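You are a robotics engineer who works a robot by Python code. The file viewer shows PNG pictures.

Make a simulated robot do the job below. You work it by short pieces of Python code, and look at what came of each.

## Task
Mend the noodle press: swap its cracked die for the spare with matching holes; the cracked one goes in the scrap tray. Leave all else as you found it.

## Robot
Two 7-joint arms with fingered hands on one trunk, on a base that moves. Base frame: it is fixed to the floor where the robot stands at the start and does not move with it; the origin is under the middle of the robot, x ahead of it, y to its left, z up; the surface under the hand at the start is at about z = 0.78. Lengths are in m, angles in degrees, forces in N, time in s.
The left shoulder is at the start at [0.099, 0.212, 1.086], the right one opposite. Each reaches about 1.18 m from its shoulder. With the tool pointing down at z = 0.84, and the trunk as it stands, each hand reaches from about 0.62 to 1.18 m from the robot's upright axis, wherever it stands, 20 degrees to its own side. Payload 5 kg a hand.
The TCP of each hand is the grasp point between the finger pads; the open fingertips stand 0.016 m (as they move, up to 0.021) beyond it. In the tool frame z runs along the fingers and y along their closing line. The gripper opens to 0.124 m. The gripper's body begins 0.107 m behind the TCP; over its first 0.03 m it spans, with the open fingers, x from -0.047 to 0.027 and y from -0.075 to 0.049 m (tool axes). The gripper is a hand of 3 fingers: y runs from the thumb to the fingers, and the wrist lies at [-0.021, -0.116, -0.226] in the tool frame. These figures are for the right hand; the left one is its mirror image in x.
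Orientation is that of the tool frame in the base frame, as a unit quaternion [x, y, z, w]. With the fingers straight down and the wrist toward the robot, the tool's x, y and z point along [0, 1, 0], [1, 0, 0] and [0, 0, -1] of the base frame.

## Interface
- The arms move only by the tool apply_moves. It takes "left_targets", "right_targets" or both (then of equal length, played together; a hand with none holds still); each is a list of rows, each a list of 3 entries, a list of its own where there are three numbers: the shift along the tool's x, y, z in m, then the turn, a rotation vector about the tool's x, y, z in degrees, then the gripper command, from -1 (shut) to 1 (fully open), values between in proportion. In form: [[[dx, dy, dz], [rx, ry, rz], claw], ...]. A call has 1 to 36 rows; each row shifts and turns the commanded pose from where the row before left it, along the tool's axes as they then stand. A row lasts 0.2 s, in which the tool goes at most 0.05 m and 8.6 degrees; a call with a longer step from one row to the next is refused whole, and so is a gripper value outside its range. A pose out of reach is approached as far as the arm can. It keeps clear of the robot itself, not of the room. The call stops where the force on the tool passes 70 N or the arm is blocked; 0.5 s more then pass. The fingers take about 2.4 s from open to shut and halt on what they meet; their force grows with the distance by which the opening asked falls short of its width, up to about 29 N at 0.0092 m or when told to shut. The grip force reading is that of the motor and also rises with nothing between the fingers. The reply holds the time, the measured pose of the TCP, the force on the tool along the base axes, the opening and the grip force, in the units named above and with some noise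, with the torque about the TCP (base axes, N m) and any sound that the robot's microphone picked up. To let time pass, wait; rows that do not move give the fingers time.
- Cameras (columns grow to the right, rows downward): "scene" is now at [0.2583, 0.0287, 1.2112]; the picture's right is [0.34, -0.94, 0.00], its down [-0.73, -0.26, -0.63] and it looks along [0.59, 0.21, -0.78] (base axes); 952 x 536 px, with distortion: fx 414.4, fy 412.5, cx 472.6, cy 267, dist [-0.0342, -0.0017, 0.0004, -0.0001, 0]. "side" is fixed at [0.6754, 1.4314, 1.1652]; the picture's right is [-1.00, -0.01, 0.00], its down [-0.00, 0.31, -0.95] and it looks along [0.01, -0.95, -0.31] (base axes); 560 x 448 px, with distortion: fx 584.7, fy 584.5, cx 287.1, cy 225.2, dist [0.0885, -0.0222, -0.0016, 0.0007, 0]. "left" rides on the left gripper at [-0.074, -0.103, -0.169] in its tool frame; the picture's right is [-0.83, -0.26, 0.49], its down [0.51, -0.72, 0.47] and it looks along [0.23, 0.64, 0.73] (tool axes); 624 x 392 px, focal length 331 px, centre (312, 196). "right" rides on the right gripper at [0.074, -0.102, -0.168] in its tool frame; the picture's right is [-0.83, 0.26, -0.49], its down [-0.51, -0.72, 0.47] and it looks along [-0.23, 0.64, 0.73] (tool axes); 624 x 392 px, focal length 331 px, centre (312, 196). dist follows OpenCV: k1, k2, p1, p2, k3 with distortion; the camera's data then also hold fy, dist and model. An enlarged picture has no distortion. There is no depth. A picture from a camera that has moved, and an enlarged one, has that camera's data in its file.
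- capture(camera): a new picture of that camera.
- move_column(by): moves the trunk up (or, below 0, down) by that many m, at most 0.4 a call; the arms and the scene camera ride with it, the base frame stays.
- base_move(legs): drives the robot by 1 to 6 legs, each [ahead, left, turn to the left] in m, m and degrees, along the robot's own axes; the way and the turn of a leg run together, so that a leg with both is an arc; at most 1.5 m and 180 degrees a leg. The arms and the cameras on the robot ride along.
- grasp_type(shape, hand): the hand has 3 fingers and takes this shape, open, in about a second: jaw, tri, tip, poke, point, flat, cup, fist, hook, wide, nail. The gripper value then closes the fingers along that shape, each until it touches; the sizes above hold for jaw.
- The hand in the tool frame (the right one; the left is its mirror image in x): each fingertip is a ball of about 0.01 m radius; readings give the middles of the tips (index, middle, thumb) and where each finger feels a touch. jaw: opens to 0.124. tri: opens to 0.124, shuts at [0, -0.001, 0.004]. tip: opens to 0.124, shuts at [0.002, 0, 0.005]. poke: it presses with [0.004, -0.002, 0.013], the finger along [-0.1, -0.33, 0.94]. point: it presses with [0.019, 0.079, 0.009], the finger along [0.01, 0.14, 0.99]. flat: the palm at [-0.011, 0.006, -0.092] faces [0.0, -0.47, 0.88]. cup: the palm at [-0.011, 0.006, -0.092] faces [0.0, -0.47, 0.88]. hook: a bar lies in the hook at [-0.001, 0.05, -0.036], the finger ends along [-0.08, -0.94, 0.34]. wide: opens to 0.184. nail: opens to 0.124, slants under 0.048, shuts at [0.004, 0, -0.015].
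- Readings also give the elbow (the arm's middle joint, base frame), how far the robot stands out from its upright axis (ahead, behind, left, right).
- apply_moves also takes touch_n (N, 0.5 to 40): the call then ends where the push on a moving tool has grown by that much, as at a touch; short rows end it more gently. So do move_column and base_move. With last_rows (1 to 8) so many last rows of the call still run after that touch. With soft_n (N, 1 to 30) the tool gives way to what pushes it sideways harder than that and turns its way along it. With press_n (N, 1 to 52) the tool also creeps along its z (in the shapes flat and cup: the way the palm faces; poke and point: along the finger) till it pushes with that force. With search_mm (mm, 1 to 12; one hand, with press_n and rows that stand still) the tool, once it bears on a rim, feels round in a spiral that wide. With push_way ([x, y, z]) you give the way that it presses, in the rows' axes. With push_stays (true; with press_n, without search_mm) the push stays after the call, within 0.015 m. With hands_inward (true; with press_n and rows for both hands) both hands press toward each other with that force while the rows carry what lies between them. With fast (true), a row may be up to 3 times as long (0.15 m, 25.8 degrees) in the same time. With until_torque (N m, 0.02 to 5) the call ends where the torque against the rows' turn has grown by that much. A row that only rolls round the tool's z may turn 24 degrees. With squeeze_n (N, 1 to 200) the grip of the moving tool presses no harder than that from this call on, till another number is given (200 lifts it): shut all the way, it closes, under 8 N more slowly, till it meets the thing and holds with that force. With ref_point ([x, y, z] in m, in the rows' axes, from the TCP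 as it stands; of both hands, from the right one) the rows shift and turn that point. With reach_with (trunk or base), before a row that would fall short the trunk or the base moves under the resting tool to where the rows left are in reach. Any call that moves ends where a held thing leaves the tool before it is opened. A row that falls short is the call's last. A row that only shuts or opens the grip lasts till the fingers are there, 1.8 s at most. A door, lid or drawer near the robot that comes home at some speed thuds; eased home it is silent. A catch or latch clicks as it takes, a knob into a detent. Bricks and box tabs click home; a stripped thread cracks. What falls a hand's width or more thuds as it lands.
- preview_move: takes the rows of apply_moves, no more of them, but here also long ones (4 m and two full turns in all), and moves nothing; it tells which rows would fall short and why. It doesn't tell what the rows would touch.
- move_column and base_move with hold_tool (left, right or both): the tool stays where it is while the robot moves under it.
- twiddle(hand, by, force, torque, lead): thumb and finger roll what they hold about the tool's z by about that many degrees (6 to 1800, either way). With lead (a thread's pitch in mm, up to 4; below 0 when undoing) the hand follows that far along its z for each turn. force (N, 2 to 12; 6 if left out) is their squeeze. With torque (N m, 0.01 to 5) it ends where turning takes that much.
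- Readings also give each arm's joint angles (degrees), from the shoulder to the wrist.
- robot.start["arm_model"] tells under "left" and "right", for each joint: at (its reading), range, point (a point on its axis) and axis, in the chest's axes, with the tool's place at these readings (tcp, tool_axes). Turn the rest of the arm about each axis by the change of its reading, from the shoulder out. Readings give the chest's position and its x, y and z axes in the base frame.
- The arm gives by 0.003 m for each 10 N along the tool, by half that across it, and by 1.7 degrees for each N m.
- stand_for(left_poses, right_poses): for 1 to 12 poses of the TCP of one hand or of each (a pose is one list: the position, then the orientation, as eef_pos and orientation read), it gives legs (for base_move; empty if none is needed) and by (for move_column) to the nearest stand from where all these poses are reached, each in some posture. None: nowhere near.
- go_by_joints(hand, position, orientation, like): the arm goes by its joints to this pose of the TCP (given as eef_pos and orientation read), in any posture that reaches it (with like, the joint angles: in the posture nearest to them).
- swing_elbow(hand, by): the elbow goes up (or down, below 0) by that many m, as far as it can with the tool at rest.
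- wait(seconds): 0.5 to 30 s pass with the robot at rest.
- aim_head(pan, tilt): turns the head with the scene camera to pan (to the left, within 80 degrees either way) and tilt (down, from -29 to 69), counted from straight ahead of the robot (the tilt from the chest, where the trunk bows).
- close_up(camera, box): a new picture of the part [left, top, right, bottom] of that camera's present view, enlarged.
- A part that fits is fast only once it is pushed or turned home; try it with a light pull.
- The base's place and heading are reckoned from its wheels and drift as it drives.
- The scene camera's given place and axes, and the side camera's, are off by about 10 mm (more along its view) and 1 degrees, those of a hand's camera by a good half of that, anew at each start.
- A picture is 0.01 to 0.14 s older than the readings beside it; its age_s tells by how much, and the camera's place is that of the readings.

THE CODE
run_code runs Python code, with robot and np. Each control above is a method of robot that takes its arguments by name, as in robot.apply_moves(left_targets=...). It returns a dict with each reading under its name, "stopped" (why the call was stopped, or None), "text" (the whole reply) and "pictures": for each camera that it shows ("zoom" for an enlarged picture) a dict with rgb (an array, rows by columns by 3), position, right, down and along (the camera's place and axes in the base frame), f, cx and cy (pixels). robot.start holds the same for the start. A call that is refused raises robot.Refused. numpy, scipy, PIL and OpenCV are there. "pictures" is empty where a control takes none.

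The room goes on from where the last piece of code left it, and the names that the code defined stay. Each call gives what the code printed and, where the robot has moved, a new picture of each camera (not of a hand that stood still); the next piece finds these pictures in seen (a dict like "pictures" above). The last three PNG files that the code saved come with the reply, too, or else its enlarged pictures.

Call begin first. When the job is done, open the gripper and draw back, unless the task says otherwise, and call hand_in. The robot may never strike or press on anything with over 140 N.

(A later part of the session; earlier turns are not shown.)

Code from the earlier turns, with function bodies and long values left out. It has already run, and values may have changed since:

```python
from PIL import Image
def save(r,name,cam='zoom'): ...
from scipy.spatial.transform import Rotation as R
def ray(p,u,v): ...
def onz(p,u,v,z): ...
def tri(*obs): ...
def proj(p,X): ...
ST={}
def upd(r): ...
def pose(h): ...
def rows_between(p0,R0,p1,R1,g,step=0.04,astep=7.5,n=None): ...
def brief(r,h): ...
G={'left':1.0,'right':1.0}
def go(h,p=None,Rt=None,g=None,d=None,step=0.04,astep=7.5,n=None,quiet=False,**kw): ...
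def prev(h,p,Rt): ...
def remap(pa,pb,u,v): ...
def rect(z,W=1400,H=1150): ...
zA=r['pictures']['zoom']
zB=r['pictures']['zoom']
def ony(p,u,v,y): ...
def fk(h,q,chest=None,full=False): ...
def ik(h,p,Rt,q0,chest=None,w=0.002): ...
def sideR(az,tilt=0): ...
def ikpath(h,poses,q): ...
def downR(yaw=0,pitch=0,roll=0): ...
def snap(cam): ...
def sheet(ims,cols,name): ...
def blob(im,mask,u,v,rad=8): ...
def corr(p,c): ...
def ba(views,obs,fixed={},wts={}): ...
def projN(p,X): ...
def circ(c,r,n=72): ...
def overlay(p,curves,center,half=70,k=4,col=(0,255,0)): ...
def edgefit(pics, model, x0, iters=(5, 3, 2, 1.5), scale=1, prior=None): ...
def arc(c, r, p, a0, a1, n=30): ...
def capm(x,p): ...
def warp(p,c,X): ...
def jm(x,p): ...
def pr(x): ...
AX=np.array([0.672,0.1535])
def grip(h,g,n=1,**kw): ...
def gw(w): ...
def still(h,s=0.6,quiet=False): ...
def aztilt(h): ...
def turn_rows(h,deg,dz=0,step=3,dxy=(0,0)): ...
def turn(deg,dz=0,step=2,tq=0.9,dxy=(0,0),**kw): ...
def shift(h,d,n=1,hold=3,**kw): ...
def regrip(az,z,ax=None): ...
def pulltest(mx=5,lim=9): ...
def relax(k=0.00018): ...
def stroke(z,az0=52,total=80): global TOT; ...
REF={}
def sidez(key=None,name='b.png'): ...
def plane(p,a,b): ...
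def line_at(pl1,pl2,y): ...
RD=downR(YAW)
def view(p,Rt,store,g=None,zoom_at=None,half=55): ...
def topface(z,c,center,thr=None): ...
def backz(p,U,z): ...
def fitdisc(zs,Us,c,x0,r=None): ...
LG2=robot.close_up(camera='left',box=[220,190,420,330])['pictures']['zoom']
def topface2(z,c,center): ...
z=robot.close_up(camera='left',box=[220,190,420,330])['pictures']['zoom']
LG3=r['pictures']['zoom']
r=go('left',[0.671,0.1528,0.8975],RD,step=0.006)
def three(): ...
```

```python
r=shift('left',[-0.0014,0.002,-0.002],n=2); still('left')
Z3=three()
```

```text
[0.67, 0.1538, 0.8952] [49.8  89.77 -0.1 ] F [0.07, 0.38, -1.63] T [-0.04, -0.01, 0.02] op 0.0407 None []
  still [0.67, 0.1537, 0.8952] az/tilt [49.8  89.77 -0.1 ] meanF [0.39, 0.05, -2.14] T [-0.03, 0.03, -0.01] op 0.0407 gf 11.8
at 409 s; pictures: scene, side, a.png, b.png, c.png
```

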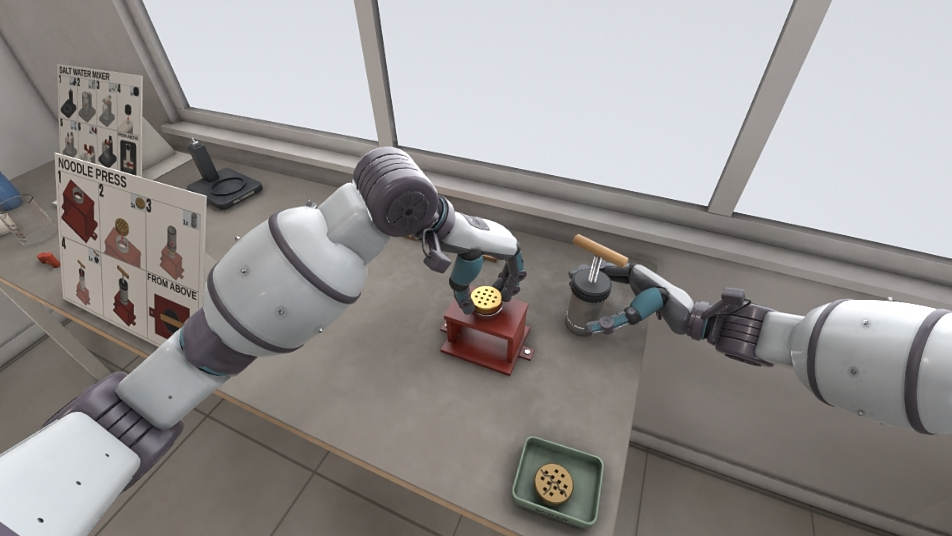

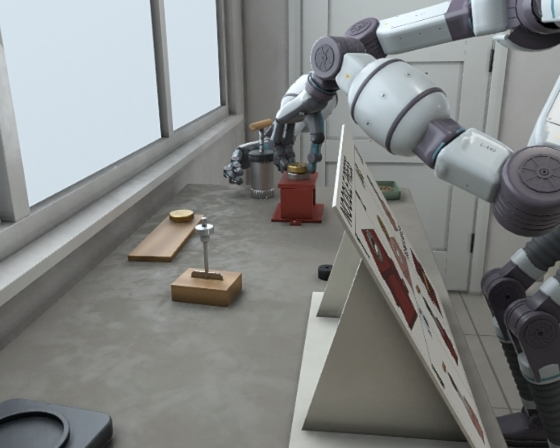

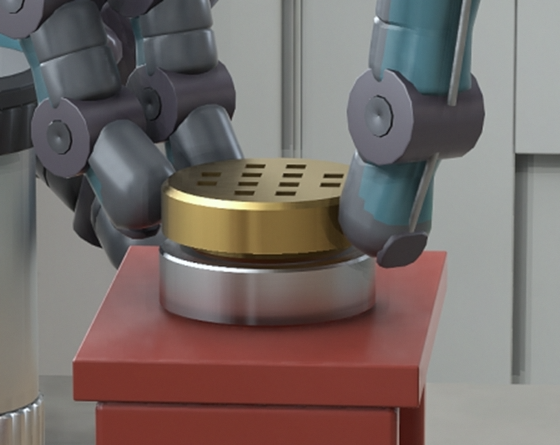

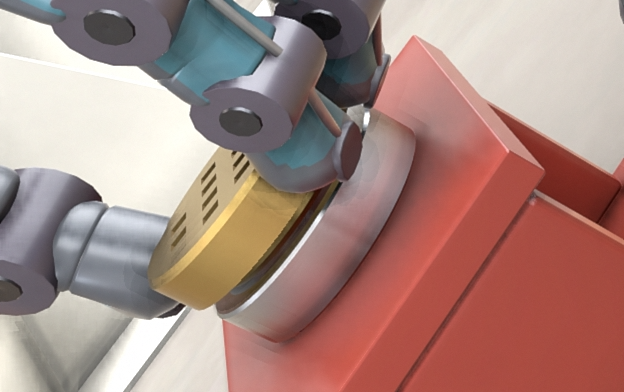

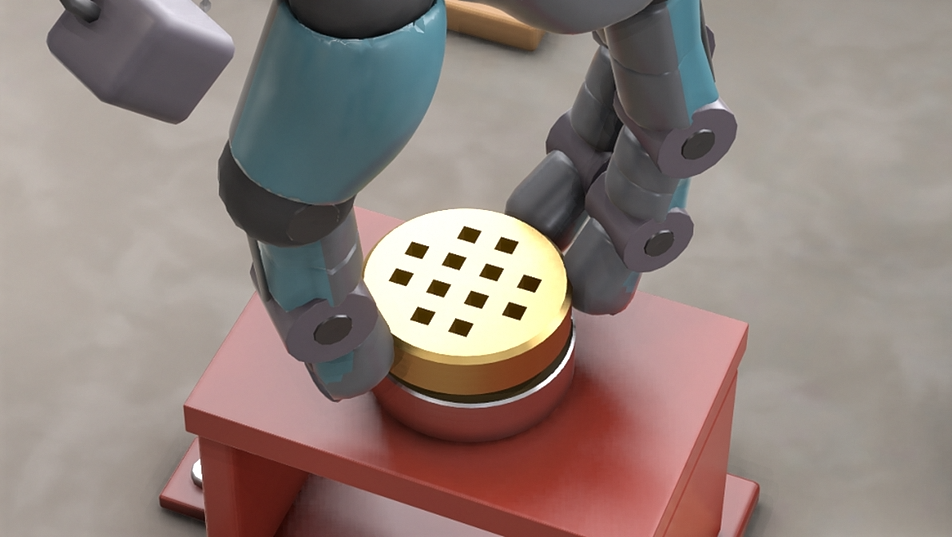

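```python
r=shift('left',[0.0007,-0.0011,-0.0008],n=1); still('left')
Z3=three()
```

```text
[0.6708, 0.1527, 0.8952] [49.8  89.84  0.06] F [-0.38, 0.32, -2.16] T [0.0, 0.0, 0.01] op 0.0407 None []
  still [0.6708, 0.1527, 0.8951] az/tilt [49.8  89.84  0.06] meanF [0.0, -0.05, -1.66] T [0.03, 0.03, 0.02] op 0.041 gf 11.8
at 410 s; pictures: scene, side, a.png, b.png, c.png
```

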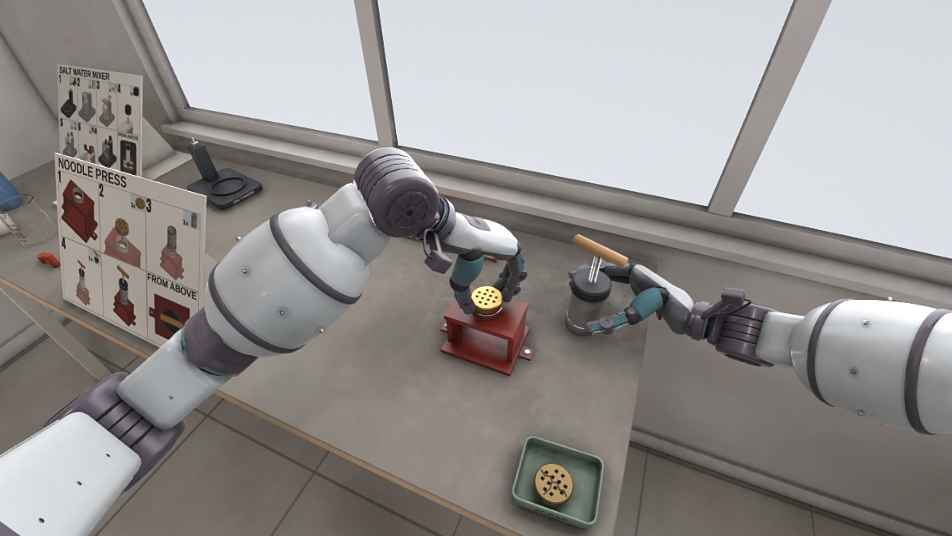

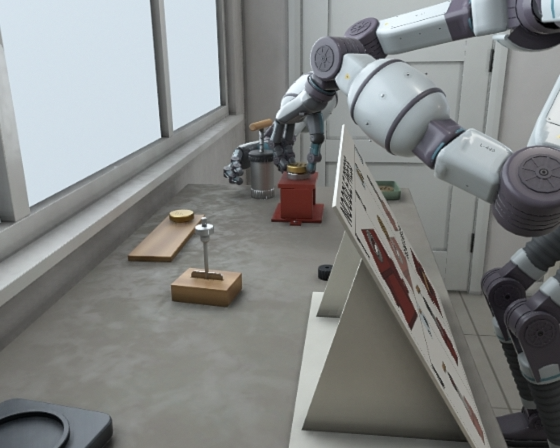

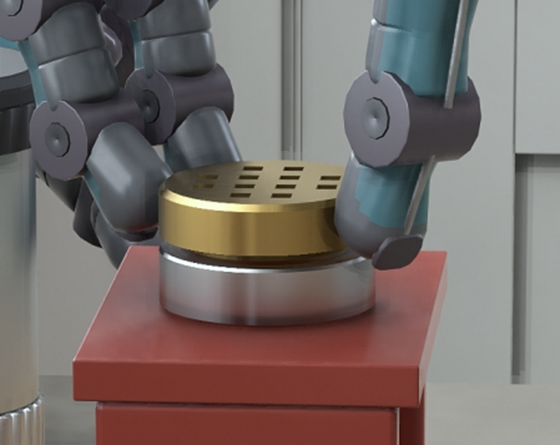

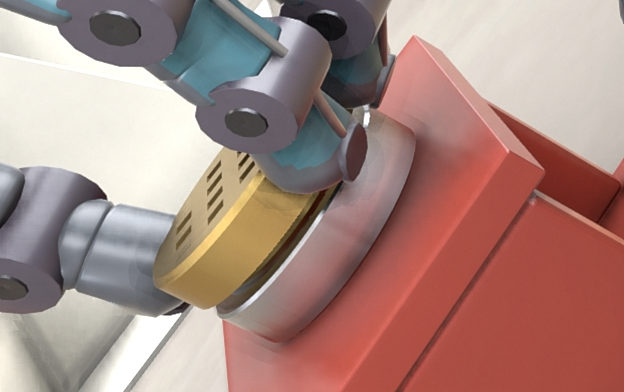

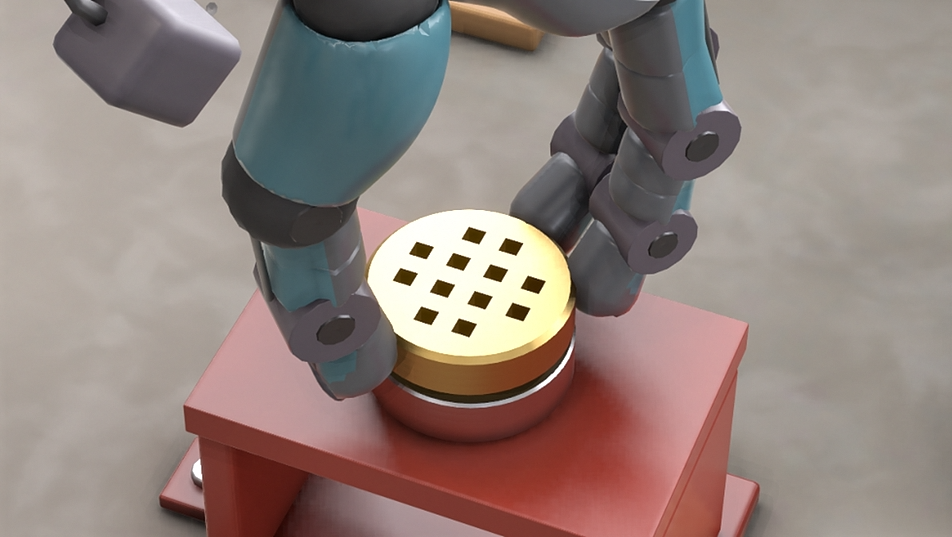

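```python
for i in range(8):
    r=shift('left',[0,-0.0002 if i==0 else 0,-0.001])
    if r['left_mean force'][2]>1.5: break
print(r.get('left_touch'))
Z3=three()
```

```text
[0.6715, 0.1522, 0.8938] [49.8  89.77 -0.1 ] F [-0.02, -0.29, -2.1] T [-0.01, -0.03, 0.01] op 0.041 None []
[0.6715, 0.1516, 0.8914] [49.8  89.84  0.06] F [0.13, -0.24, -1.96] T [0.0, 0.0, -0.02] op 0.0424 None []
[0.6722, 0.1521, 0.8922] [49.8  89.84  0.06] F [0.13, -0.15, -2.38] T [0.04, 0.05, -0.04] op 0.0424 None []
[0.6723, 0.1521, 0.8918] [49.8 90.   0. ] F [0.0, 0.02, -1.17] T [0.01, -0.03, 0.0] op 0.0424 None []
[0.6712, 0.1523, 0.8914] [49.69 89.89  0.05] F [-0.17, -0.05, 1.19] T [-0.04, -0.04, -0.02] op 0.0424 None []
[0.6712, 0.1523, 0.8913] [49.69 89.89  0.05] F [0.69, -0.04, 2.52] T [-0.03, -0.05, 0.03] op 0.0426 None []
[[-0.0102, 0.0231, 0.0052], [0.0097, 0.0231, 0.0051], [-0.0008, -0.026, 0.0029]]
at 416 s; pictures: scene, left, side, a.png, b.png, c.png
```

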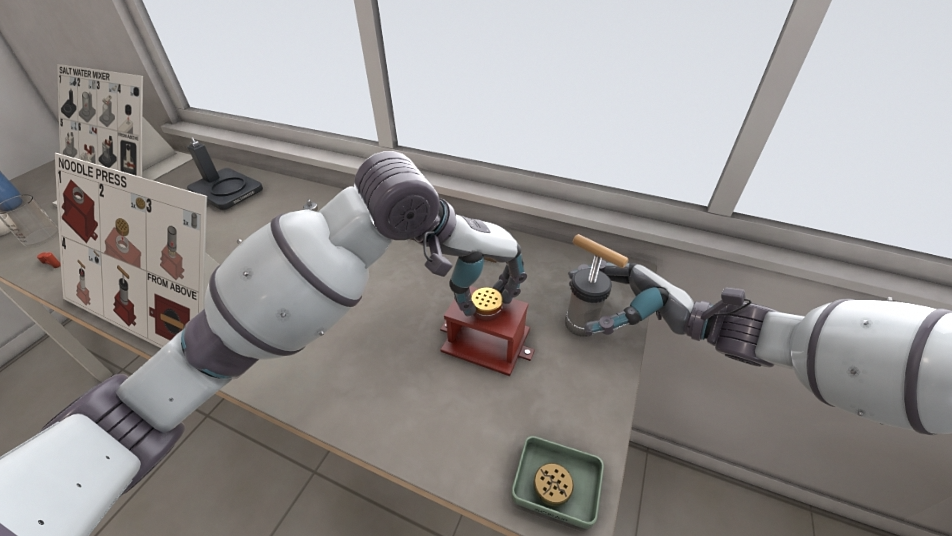

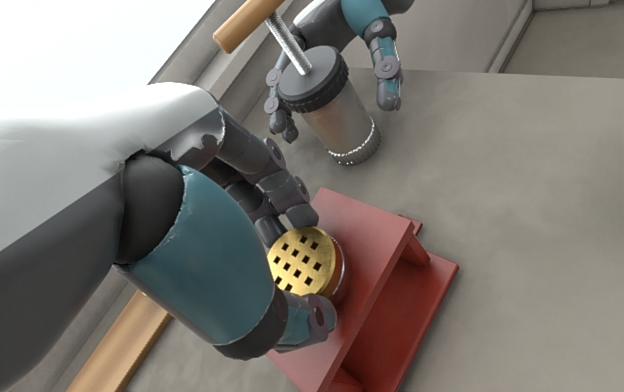

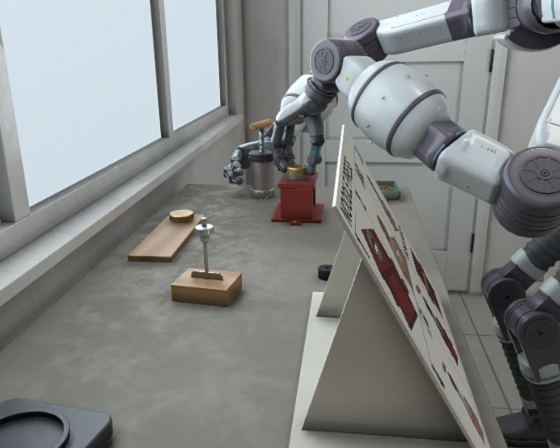

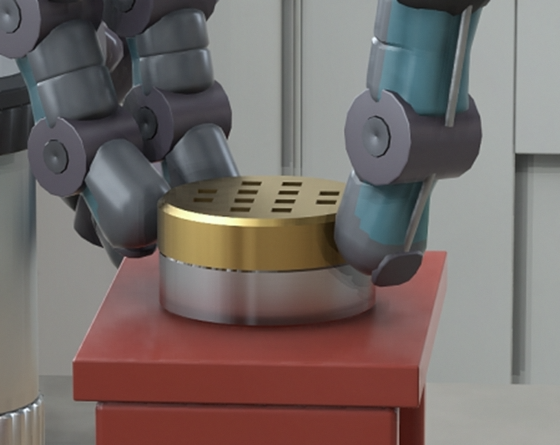

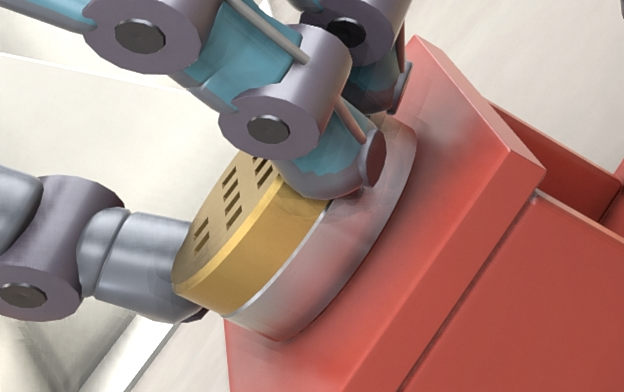

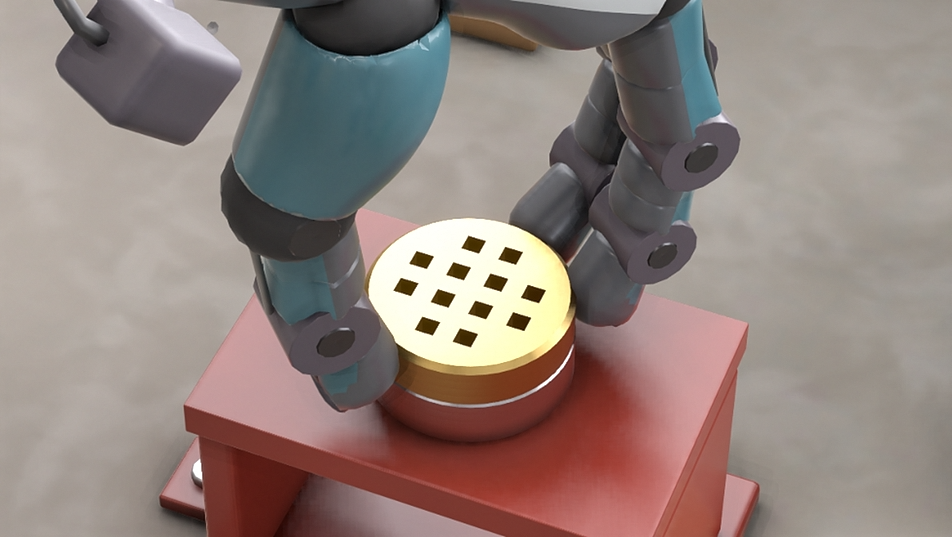

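```python
shift('left',[0,0,0.001])
grip('left',gw(0.056),3); r=grip('left',gw(0.07),3); print(r['left_opening'],r.get('left_touch'))
r=shift('left',[0,0,0.04],n=6)
r=go('left',[0.68,0.22,1.02],RD,step=0.03)
r=go('left',[0.70,0.35,1.06],downR(-35,15),step=0.03,g=1.0)
z=sidez('die1',None)
sheet([REF['die0']['rgb'],z['rgb']],2,'a.png')
r=robot.close_up(camera='right',box=[90,260,215,360]); save(r,'b.png')
r=robot.close_up(camera='scene',box=[430,255,545,335]); save(r,'c.png')
```

```text
[0.6712, 0.1523, 0.8914] [49.69 89.89  0.05] F [0.46, -0.2, 0.8] T [-0.04, -0.07, 0.01] op 0.0423 None []
0.0695 None
[0.6713, 0.1526, 0.9301] [49.69 90.    0.  ] F [0.29, 0.08, -0.24] T [0.0, 0.01, -0.02] op 0.0695 None []
t 422.8 stop None left [0.6807, 0.2198, 1.0207] [0.908, 0.42, 0.0, 0.0] F [-0.2, 0.0, 0.7] T [-0.02, -0.03, -0.02] op 0.0696 gf 0.0 elb [0.329, 0.5363, 0.9879] j [68.4, 44.1, -21.1, 117.2, 65.5, -91.3, 3.2]
t 424.3 stop None left [0.7, 0.3494, 1.0601] [0.878, 0.461, 0.061, 0.115] F [1.4, 0.3, 0.4] T [0.02, 0.02, 0.03] op 0.1174 gf 0.1 elb [0.2375, 0.5908, 0.9867] j [54.8, 52.5, -1.3, 114.8, 73.3, -77.0, -6.8]
at 425 s; pictures: scene, left, side, a.png, b.png, c.png
```

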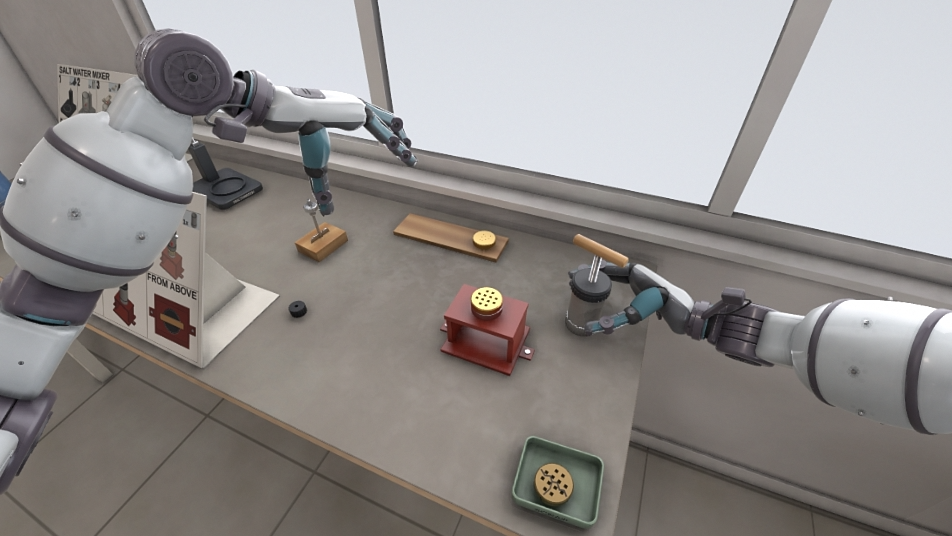

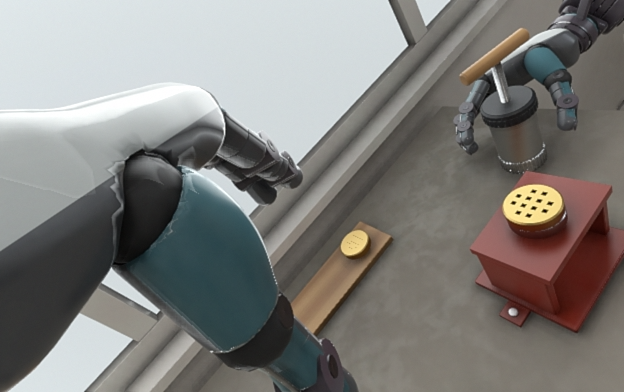

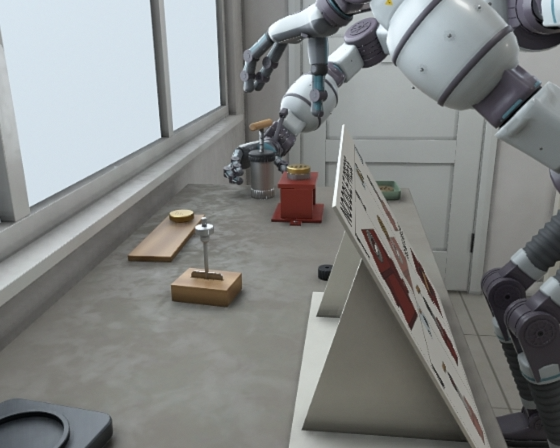

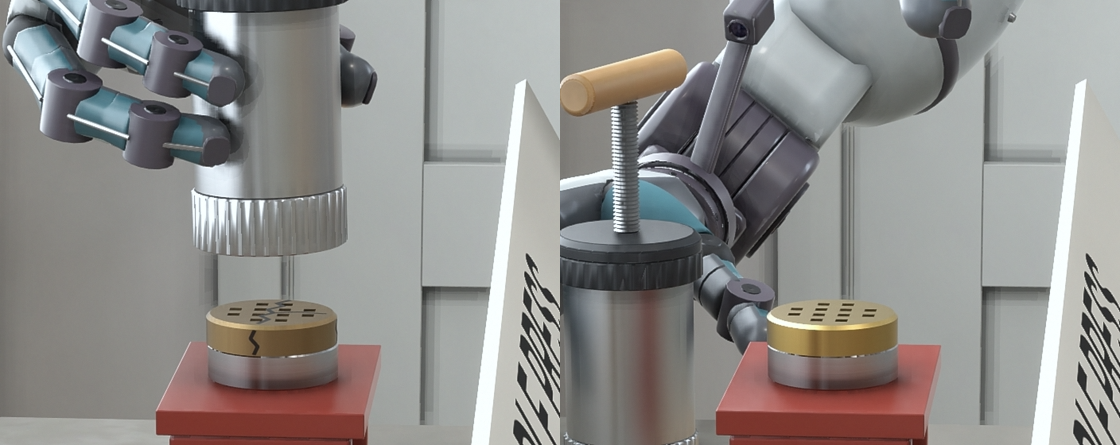

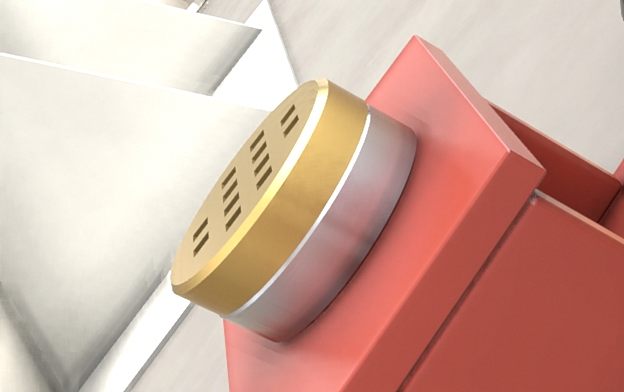

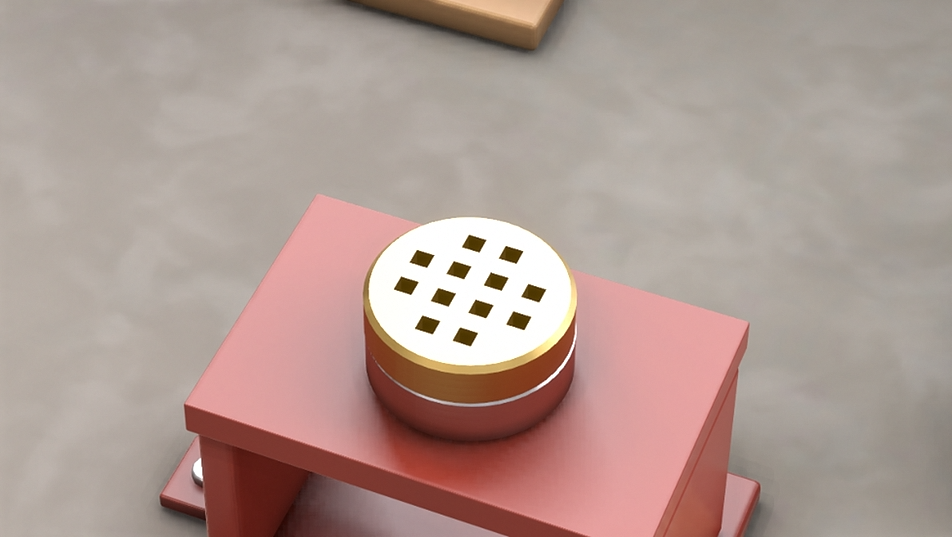

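```python
go('left',[0.70,0.37,1.10],downR(-35,15))
upd(robot.swing_elbow(hand='left',by=0.1))
still('right')
grip('right',gw(0.07),2)
grip('right',-1,1,squeeze_n=4); r=grip('right',-1,4); print(r['right_opening'],r.get('right_touch'),r['right_mean force'])
r=grip('right',-1,4,squeeze_n=12); r=grip('right',-1,4,squeeze_n=200); print(r['right_eef_pos'],r['right_opening'],r.get('right_touch'),r['right_mean force'],r['right_gripper_force'])
r=shift('right',[0,0,0.012],n=6)
r=shift('right',[0,0,0.02],n=4)
r=robot.close_up(camera='side',box=[220,100,320,200]); save(r,'b.png')
```

```text
t 427.6 stop None left [0.6992, 0.3702, 1.1002] [0.88, 0.457, 0.06, 0.113] F [-0.2, -0.7, -0.7] T [-0.02, 0.01, 0.01] op 0.1173 gf 0.2 elb [0.2498, 0.6013, 1.006] j [59.1, 54.2, -1.0, 112.5, 76.9, -79.9, -7.6]
  still [0.7609, 0.0003, 0.8416] az/tilt [109.99  14.82  -0.34] meanF [0.19, -0.19, -0.39] T [0.0, -0.01, 0.01] op 0.097 gf 0.1
0.051 [[0.0079, 0.0252, 0.0038], [-0.016, 0.026, 0.0032], [0.0004, -0.0302, 0.0019]] [0.26, 0.41, -0.11]
[0.7615, -0.0005, 0.8429] 0.0457 [[0.0081, 0.0253, 0.0047], [-0.0162, 0.0263, 0.0036], [-0.0003, -0.0283, 0.0018]] [0.02, 1.14, 0.05] 29.3
[0.7621, -0.0008, 0.8534] [110.07  14.78  -0.28] F [-0.18, 0.21, -4.25] T [0.03, -0.02, -0.03] op 0.0452 None []
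[0.7616, -0.0003, 0.8734] [110.07  14.78  -0.28] F [0.18, -0.08, -4.55] T [0.02, -0.02, -0.01] op 0.0452 None []
at 439 s; pictures: scene, right, left, side, b.png
```

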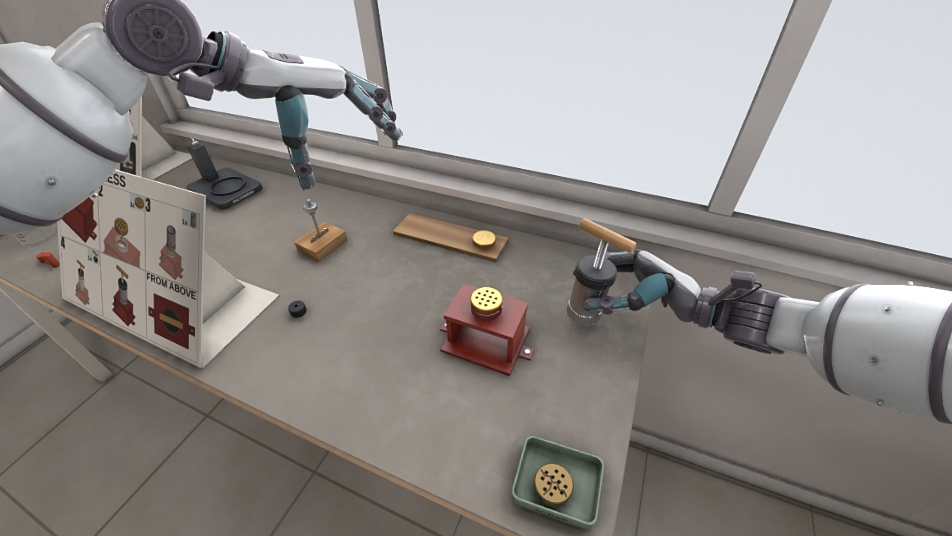

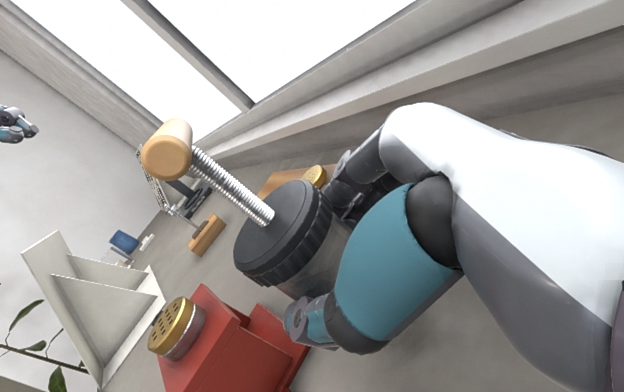

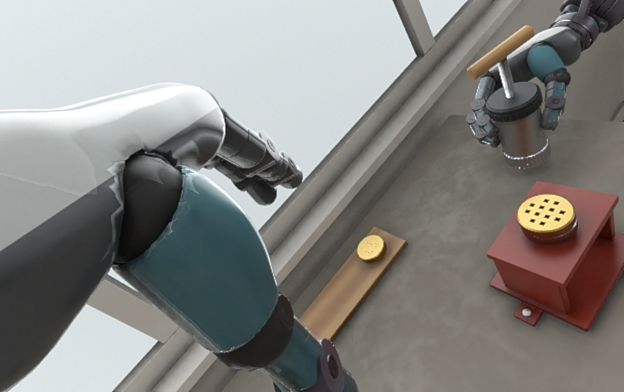

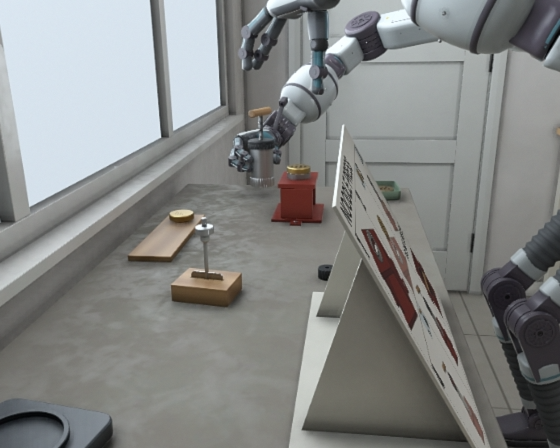

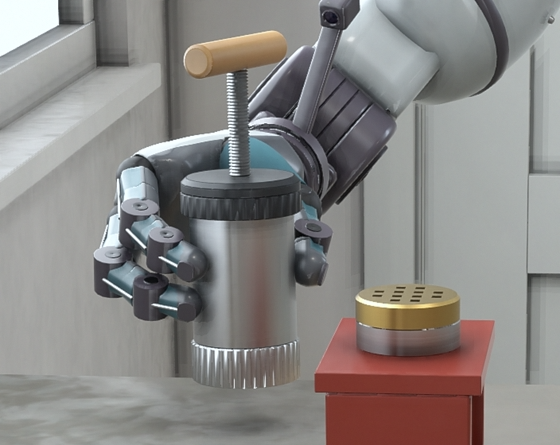

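```python
r=go('right',[0.76,0.0,0.99],step=0.015)
Rr=R.from_euler('z',24,degrees=True)*pose('right')[1]
r=go('right',[0.671,0.155,0.99],Rr,step=0.012,astep=3)
r=go('right',[0.671,0.155,0.965],step=0.006); still('right')
def two():
    a=robot.close_up(camera='side',box=[235,75,365,190])['pictures']['zoom']
    b=robot.close_up(camera='scene',box=[390,180,590,340])['pictures']['zoom']
    c=robot.close_up(camera='left',box=[440,10,624,260])['pictures']['zoom']
    for n,z in zip('abc',(a,b,c)): Image.fromarray(z['rgb']).save(n+'.png')
    return a,b,c
Z2=two()
```

```text
t 442.7 stop None right [0.7601, 0.0008, 0.9897] [0.457, 0.648, 0.347, -0.501] F [0.4, -0.6, -3.9] T [0.0, 0.02, 0.01] op 0.0452 gf 28.6 elb [0.4434, -0.5183, 1.2338] j [121.5, 43.5, -120.2, 93.1, 32.4, 27.0, 131.9]
t 446.2 stop None right [0.6708, 0.1541, 0.9912] [0.313, 0.727, 0.235, -0.563] F [0.5, 0.5, -3.5] T [0.02, 0.0, -0.01] op 0.0447 gf 29.2 elb [0.517, -0.3922, 1.2525] j [123.0, 26.3, -123.2, 88.6, 26.8, 38.8, 136.9]
t 447.6 stop None right [0.6719, 0.1558, 0.9643] [0.312, 0.727, 0.237, -0.564] F [-0.3, 0.3, -4.4] T [0.03, 0.01, -0.02] op 0.0447 gf 29.1 elb [0.5195, -0.388, 1.2345] j [121.1, 25.4, -123.8, 87.0, 27.6, 39.4, 134.7]
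  still [0.6716, 0.1559, 0.9643] az/tilt [133.79  14.6   -0.48] meanF [-0.5, -0.38, -4.64] T [0.01, 0.02, 0.0] op 0.0447 gf 29.0
at 448 s; pictures: scene, right, side, a.png, b.png, c.png
```

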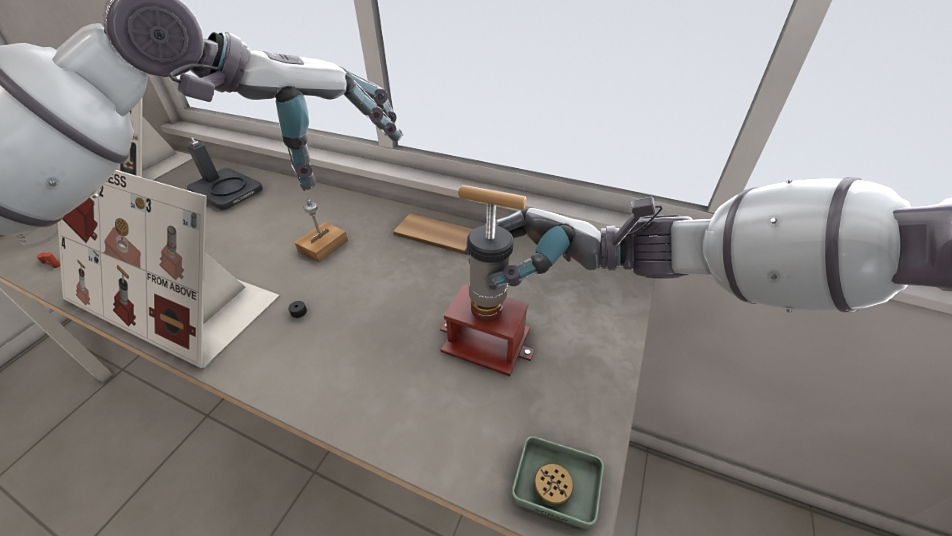

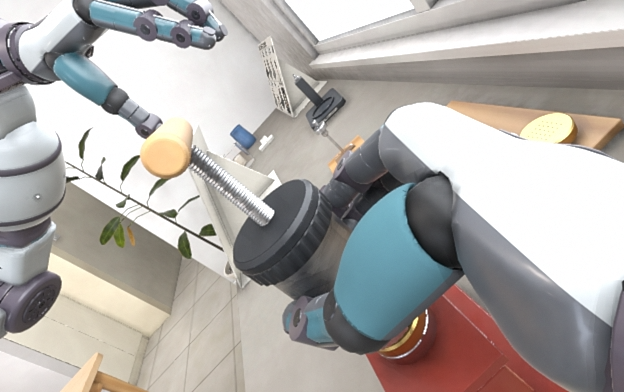

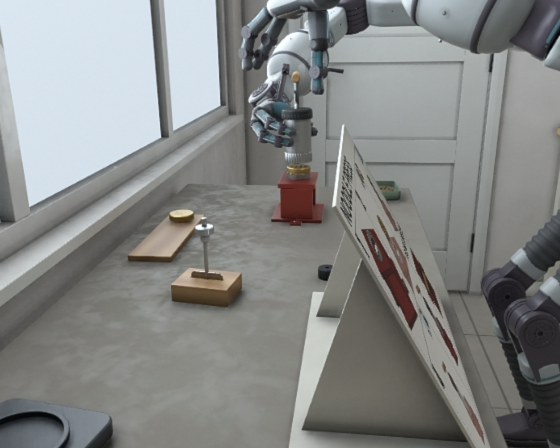

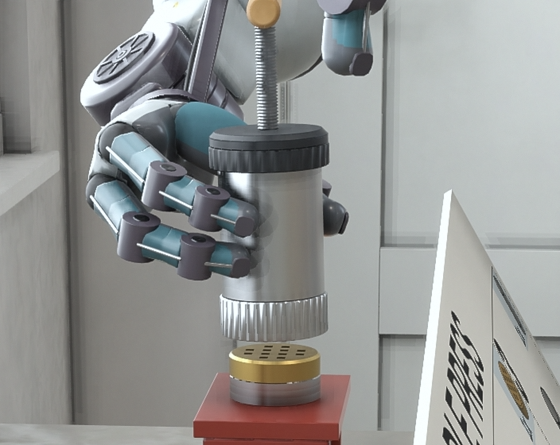

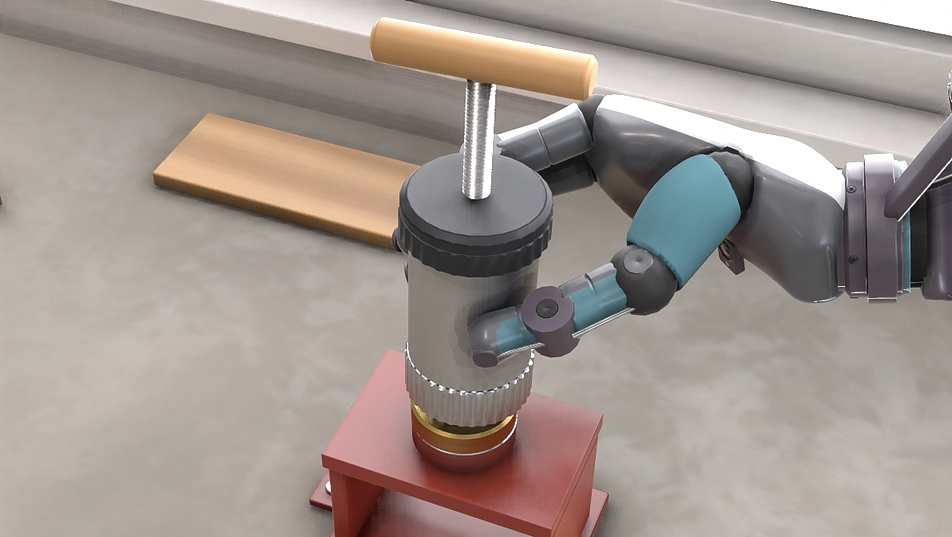

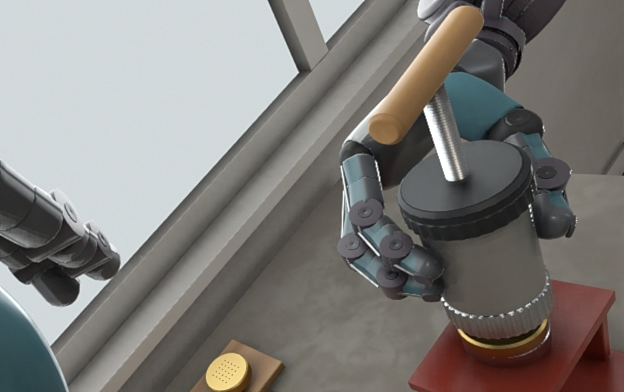

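```python
def lat(z,u,v):
    # sideways offset of the pixel's ray from the vertical through AX, and its height there
    o,d=ray(z,u,v); h=d[:2]/np.linalg.norm(d[:2]); t=((AX-o[:2])@h)/np.linalg.norm(d[:2]); P=o+t*d
    w=AX-o[:2]; w/=np.linalg.norm(w); n=np.array([w[1],-w[0]])
    return np.round([(P[:2]-AX)@n*1000,P[2]],4),n
for nm,z,pts in (('side',Z2[0],[(275,390),(274,362),(274,315),(269,150),(264.7,30)]),('scene',Z2[1],[(464.5,428),(470,372),(476,205),(481,80)])):
    print(nm,lat(z,*pts[0])[1]); 
    for p_ in pts: print('  ',lat(z,*p_)[0])
print('ref side',[lat(zB,*p_)[0] for p_ in [(276.5,275),(276.5,148),(276,70)]])
print('ref scene',[lat(zA,*p_)[0] for p_ in [(485.5,355),(482,212),(478,95)]])
```

```text
side [-1.      0.0027]
   [9.5886 0.8632]
   [8.9163 0.8796]
   [8.7512 0.9068]
   [5.416  0.9995]
   [2.7199 1.0643]
scene [ 0.2702 -0.9628]
   [4.6805 0.8744]
   [6.3891 0.9138]
   [6.3696 1.0146]
   [6.5577 1.0774]
ref side [array([9.779, 0.87 ]), array([9.1845, 0.9649]), array([8.4722, 1.021 ])]
ref scene [array([2.8905, 0.8794]), array([2.0549, 0.9725]), array([0.9696, 1.0352])]
at 448 s; pictures: none, as the robot has not moved
```

```python
def adj(h,d,rv,n=2,hold=3,**kw):
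    Rc=pose(h)[1]; rows=[]
    for i in range(n):
        w=Rc.inv().apply(np.array(rv,float)/n)
        rows.append([list(map(float,Rc.inv().apply(np.array(d,float)/n))),list(map(float,w)),float(G[h])]); Rc=Rc*R.from_rotvec(np.radians(w))
    r=upd(robot.apply_moves(**{h+'_targets':rows+[[[0,0,0],[0,0,0],float(G[h])]]*hold},**kw))
    print(r[h+'_eef_pos'],aztilt(h),'F',r.get(h+'_mean force'),'T',r[h+'_wrist_torque'],r['stopped']); return r
adj('right',[-0.0021,0.002,-0.004],[-0.3,-1.7,0]); still('right')
Z2=two()
```

```text
[0.6693, 0.1572, 0.9603] [133.98  16.21   0.53] F [0.06, 0.08, -4.56] T [0.0, 0.01, 0.0] None
  still [0.6693, 0.1572, 0.9603] az/tilt [133.92  16.17   0.61] meanF [-0.03, -0.09, -4.1] T [0.0, 0.0, -0.01] op 0.0447 gf 28.7
at 452 s; pictures: scene, right, side, a.png, b.png, c.png
```

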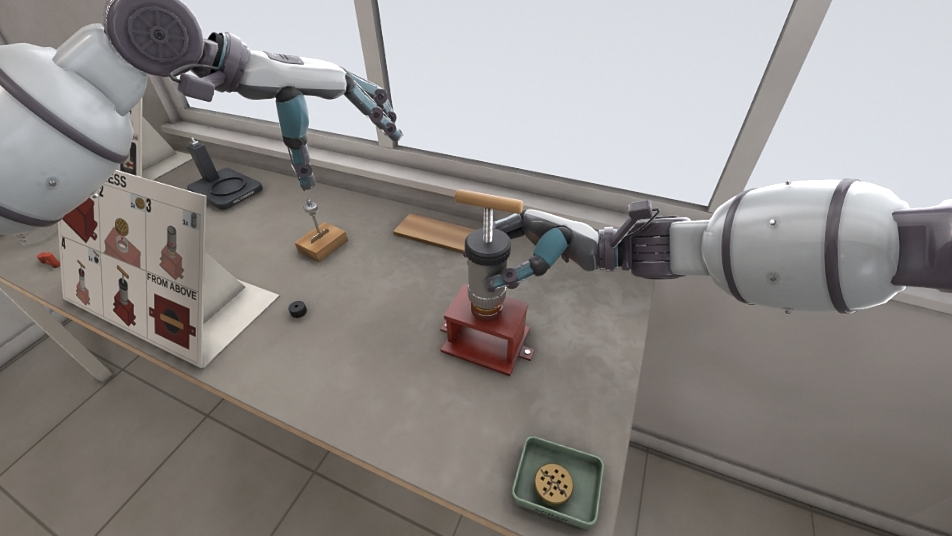

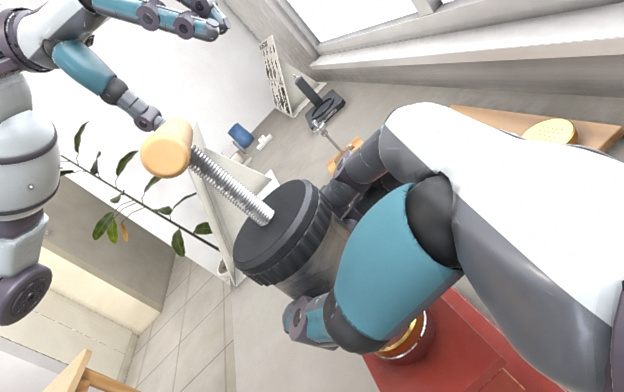

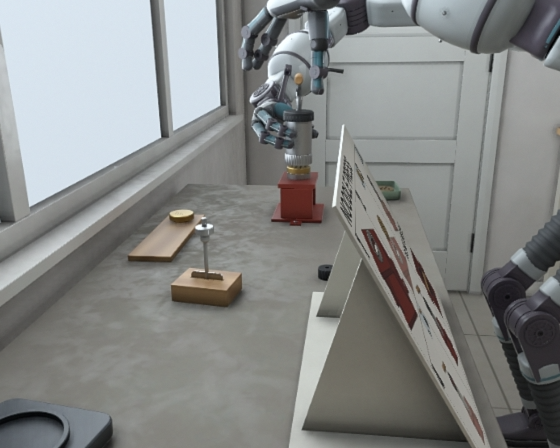

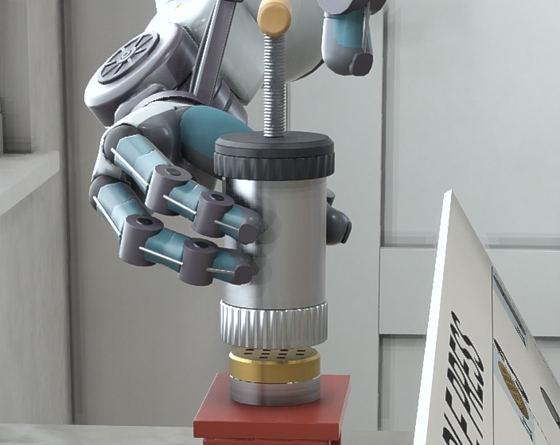

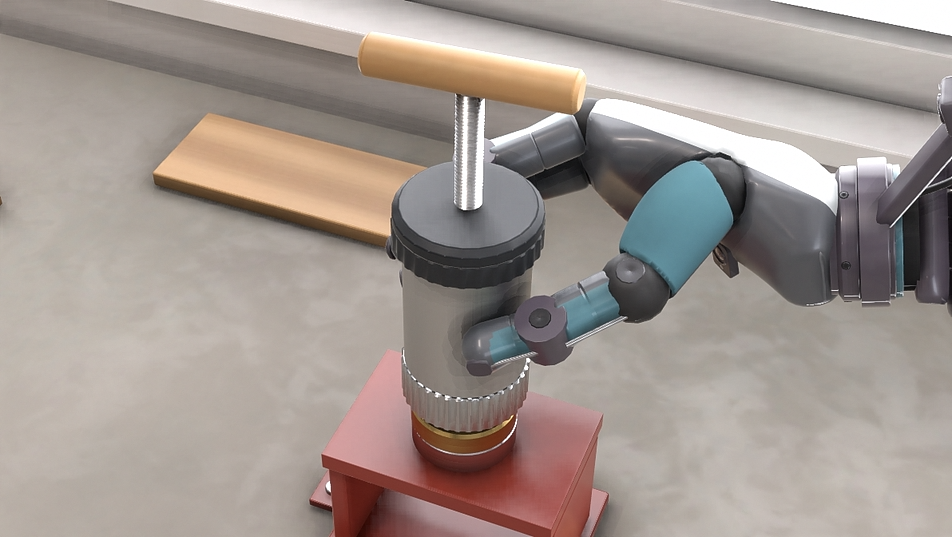

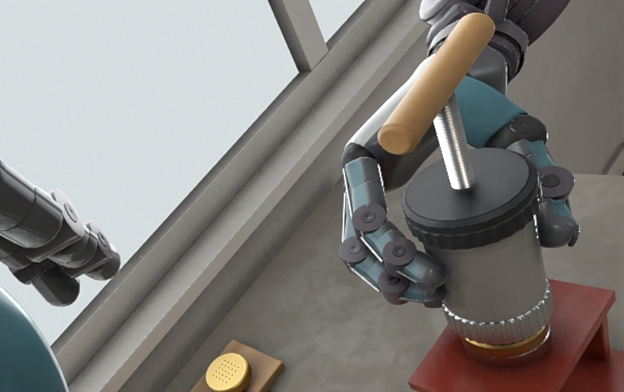

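```python
for i in range(20):
    r=shift('right',[0,0,-0.002 if ST['right_eef_pos'][2]>0.939 else -0.001])
    F=np.array(r['right_mean force'])
    if F[2]>-0.5 or np.linalg.norm(F[:2])>5: break
z=sidez('rest',None)
sheet([REF[643]['rgb'],z['rgb']],2,'a.png')
```

```text
[0.6701, 0.1574, 0.9598] [133.92  16.17   0.61] F [0.35, 0.33, -4.43] T [0.01, 0.03, 0.01] op 0.0449 None []
[0.6694, 0.1575, 0.9566] [133.92  16.17   0.61] F [-0.28, -0.05, -4.77] T [0.01, 0.01, 0.02] op 0.0449 None []
[0.6686, 0.1574, 0.9544] [133.92  16.17   0.61] F [-0.15, -0.19, -4.17] T [0.06, 0.0, 0.02] op 0.0449 None []
[0.6693, 0.1578, 0.9531] [133.92  16.17   0.61] F [-0.4, -0.03, -4.34] T [0.04, 0.06, -0.03] op 0.0449 None []
[0.6679, 0.1582, 0.9505] [133.92  16.17   0.61] F [-0.1, 0.21, -4.5] T [0.03, 0.02, -0.02] op 0.0448 None []
[0.6694, 0.1585, 0.9488] [133.92  16.17   0.61] F [0.02, 0.2, -4.44] T [0.04, 0.08, 0.01] op 0.0448 None []
[0.669, 0.1581, 0.9468] [133.92  16.17   0.61] F [-0.15, -0.37, -4.36] T [0.02, 0.04, -0.01] op 0.0443 None []
[0.6704, 0.157, 0.9443] [133.92  16.17   0.61] F [-0.43, 0.03, -5.01] T [0.01, 0.04, 0.0] op 0.0443 None []
[0.6696, 0.1587, 0.9431] [133.92  16.17   0.61] F [0.13, -0.12, -4.37] T [0.04, 0.01, -0.01] op 0.0448 None []
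[0.6694, 0.1584, 0.9417] [133.92  16.17   0.61] F [-0.08, 0.33, -4.31] T [0.01, 0.03, 0.0] op 0.0448 None []
[0.6675, 0.1579, 0.9387] [133.92  16.17   0.61] F [-0.01, -0.02, -4.36] T [0.01, 0.03, 0.0] op 0.0448 None []
[0.6689, 0.1584, 0.9373] [133.92  16.17   0.61] F [0.34, -0.05, -4.6] T [-0.02, -0.01, 0.05] op 0.0448 None []
[0.6706, 0.158, 0.9369] [133.92  16.17   0.61] F [-0.37, -0.16, -4.46] T [0.04, 0.04, -0.03] op 0.0447 None []
[0.669, 0.1577, 0.9355] [133.89  16.24   0.46] F [-0.6, -0.29, -4.15] T [-0.02, 0.07, -0.01] op 0.0441 None []
[0.6695, 0.158, 0.935] [133.87  16.3    0.32] F [-1.04, -0.87, -5.21] T [-0.06, 0.09, -0.02] op 0.0441 None []
[0.6695, 0.1582, 0.9351] [133.89  16.24   0.46] F [-0.99, -0.67, -4.27] T [-0.01, 0.05, 0.02] op 0.0441 None []
[0.6698, 0.1582, 0.9345] [133.89  16.24   0.46] F [-0.32, -0.54, -1.98] T [-0.04, 0.06, -0.01] op 0.0441 None []
[0.6686, 0.1579, 0.9335] [133.89  16.24   0.46] F [0.12, -0.25, 2.06] T [0.03, 0.04, 0.04] op 0.0441 None []
at 470 s; pictures: scene, right, side, a.png
```

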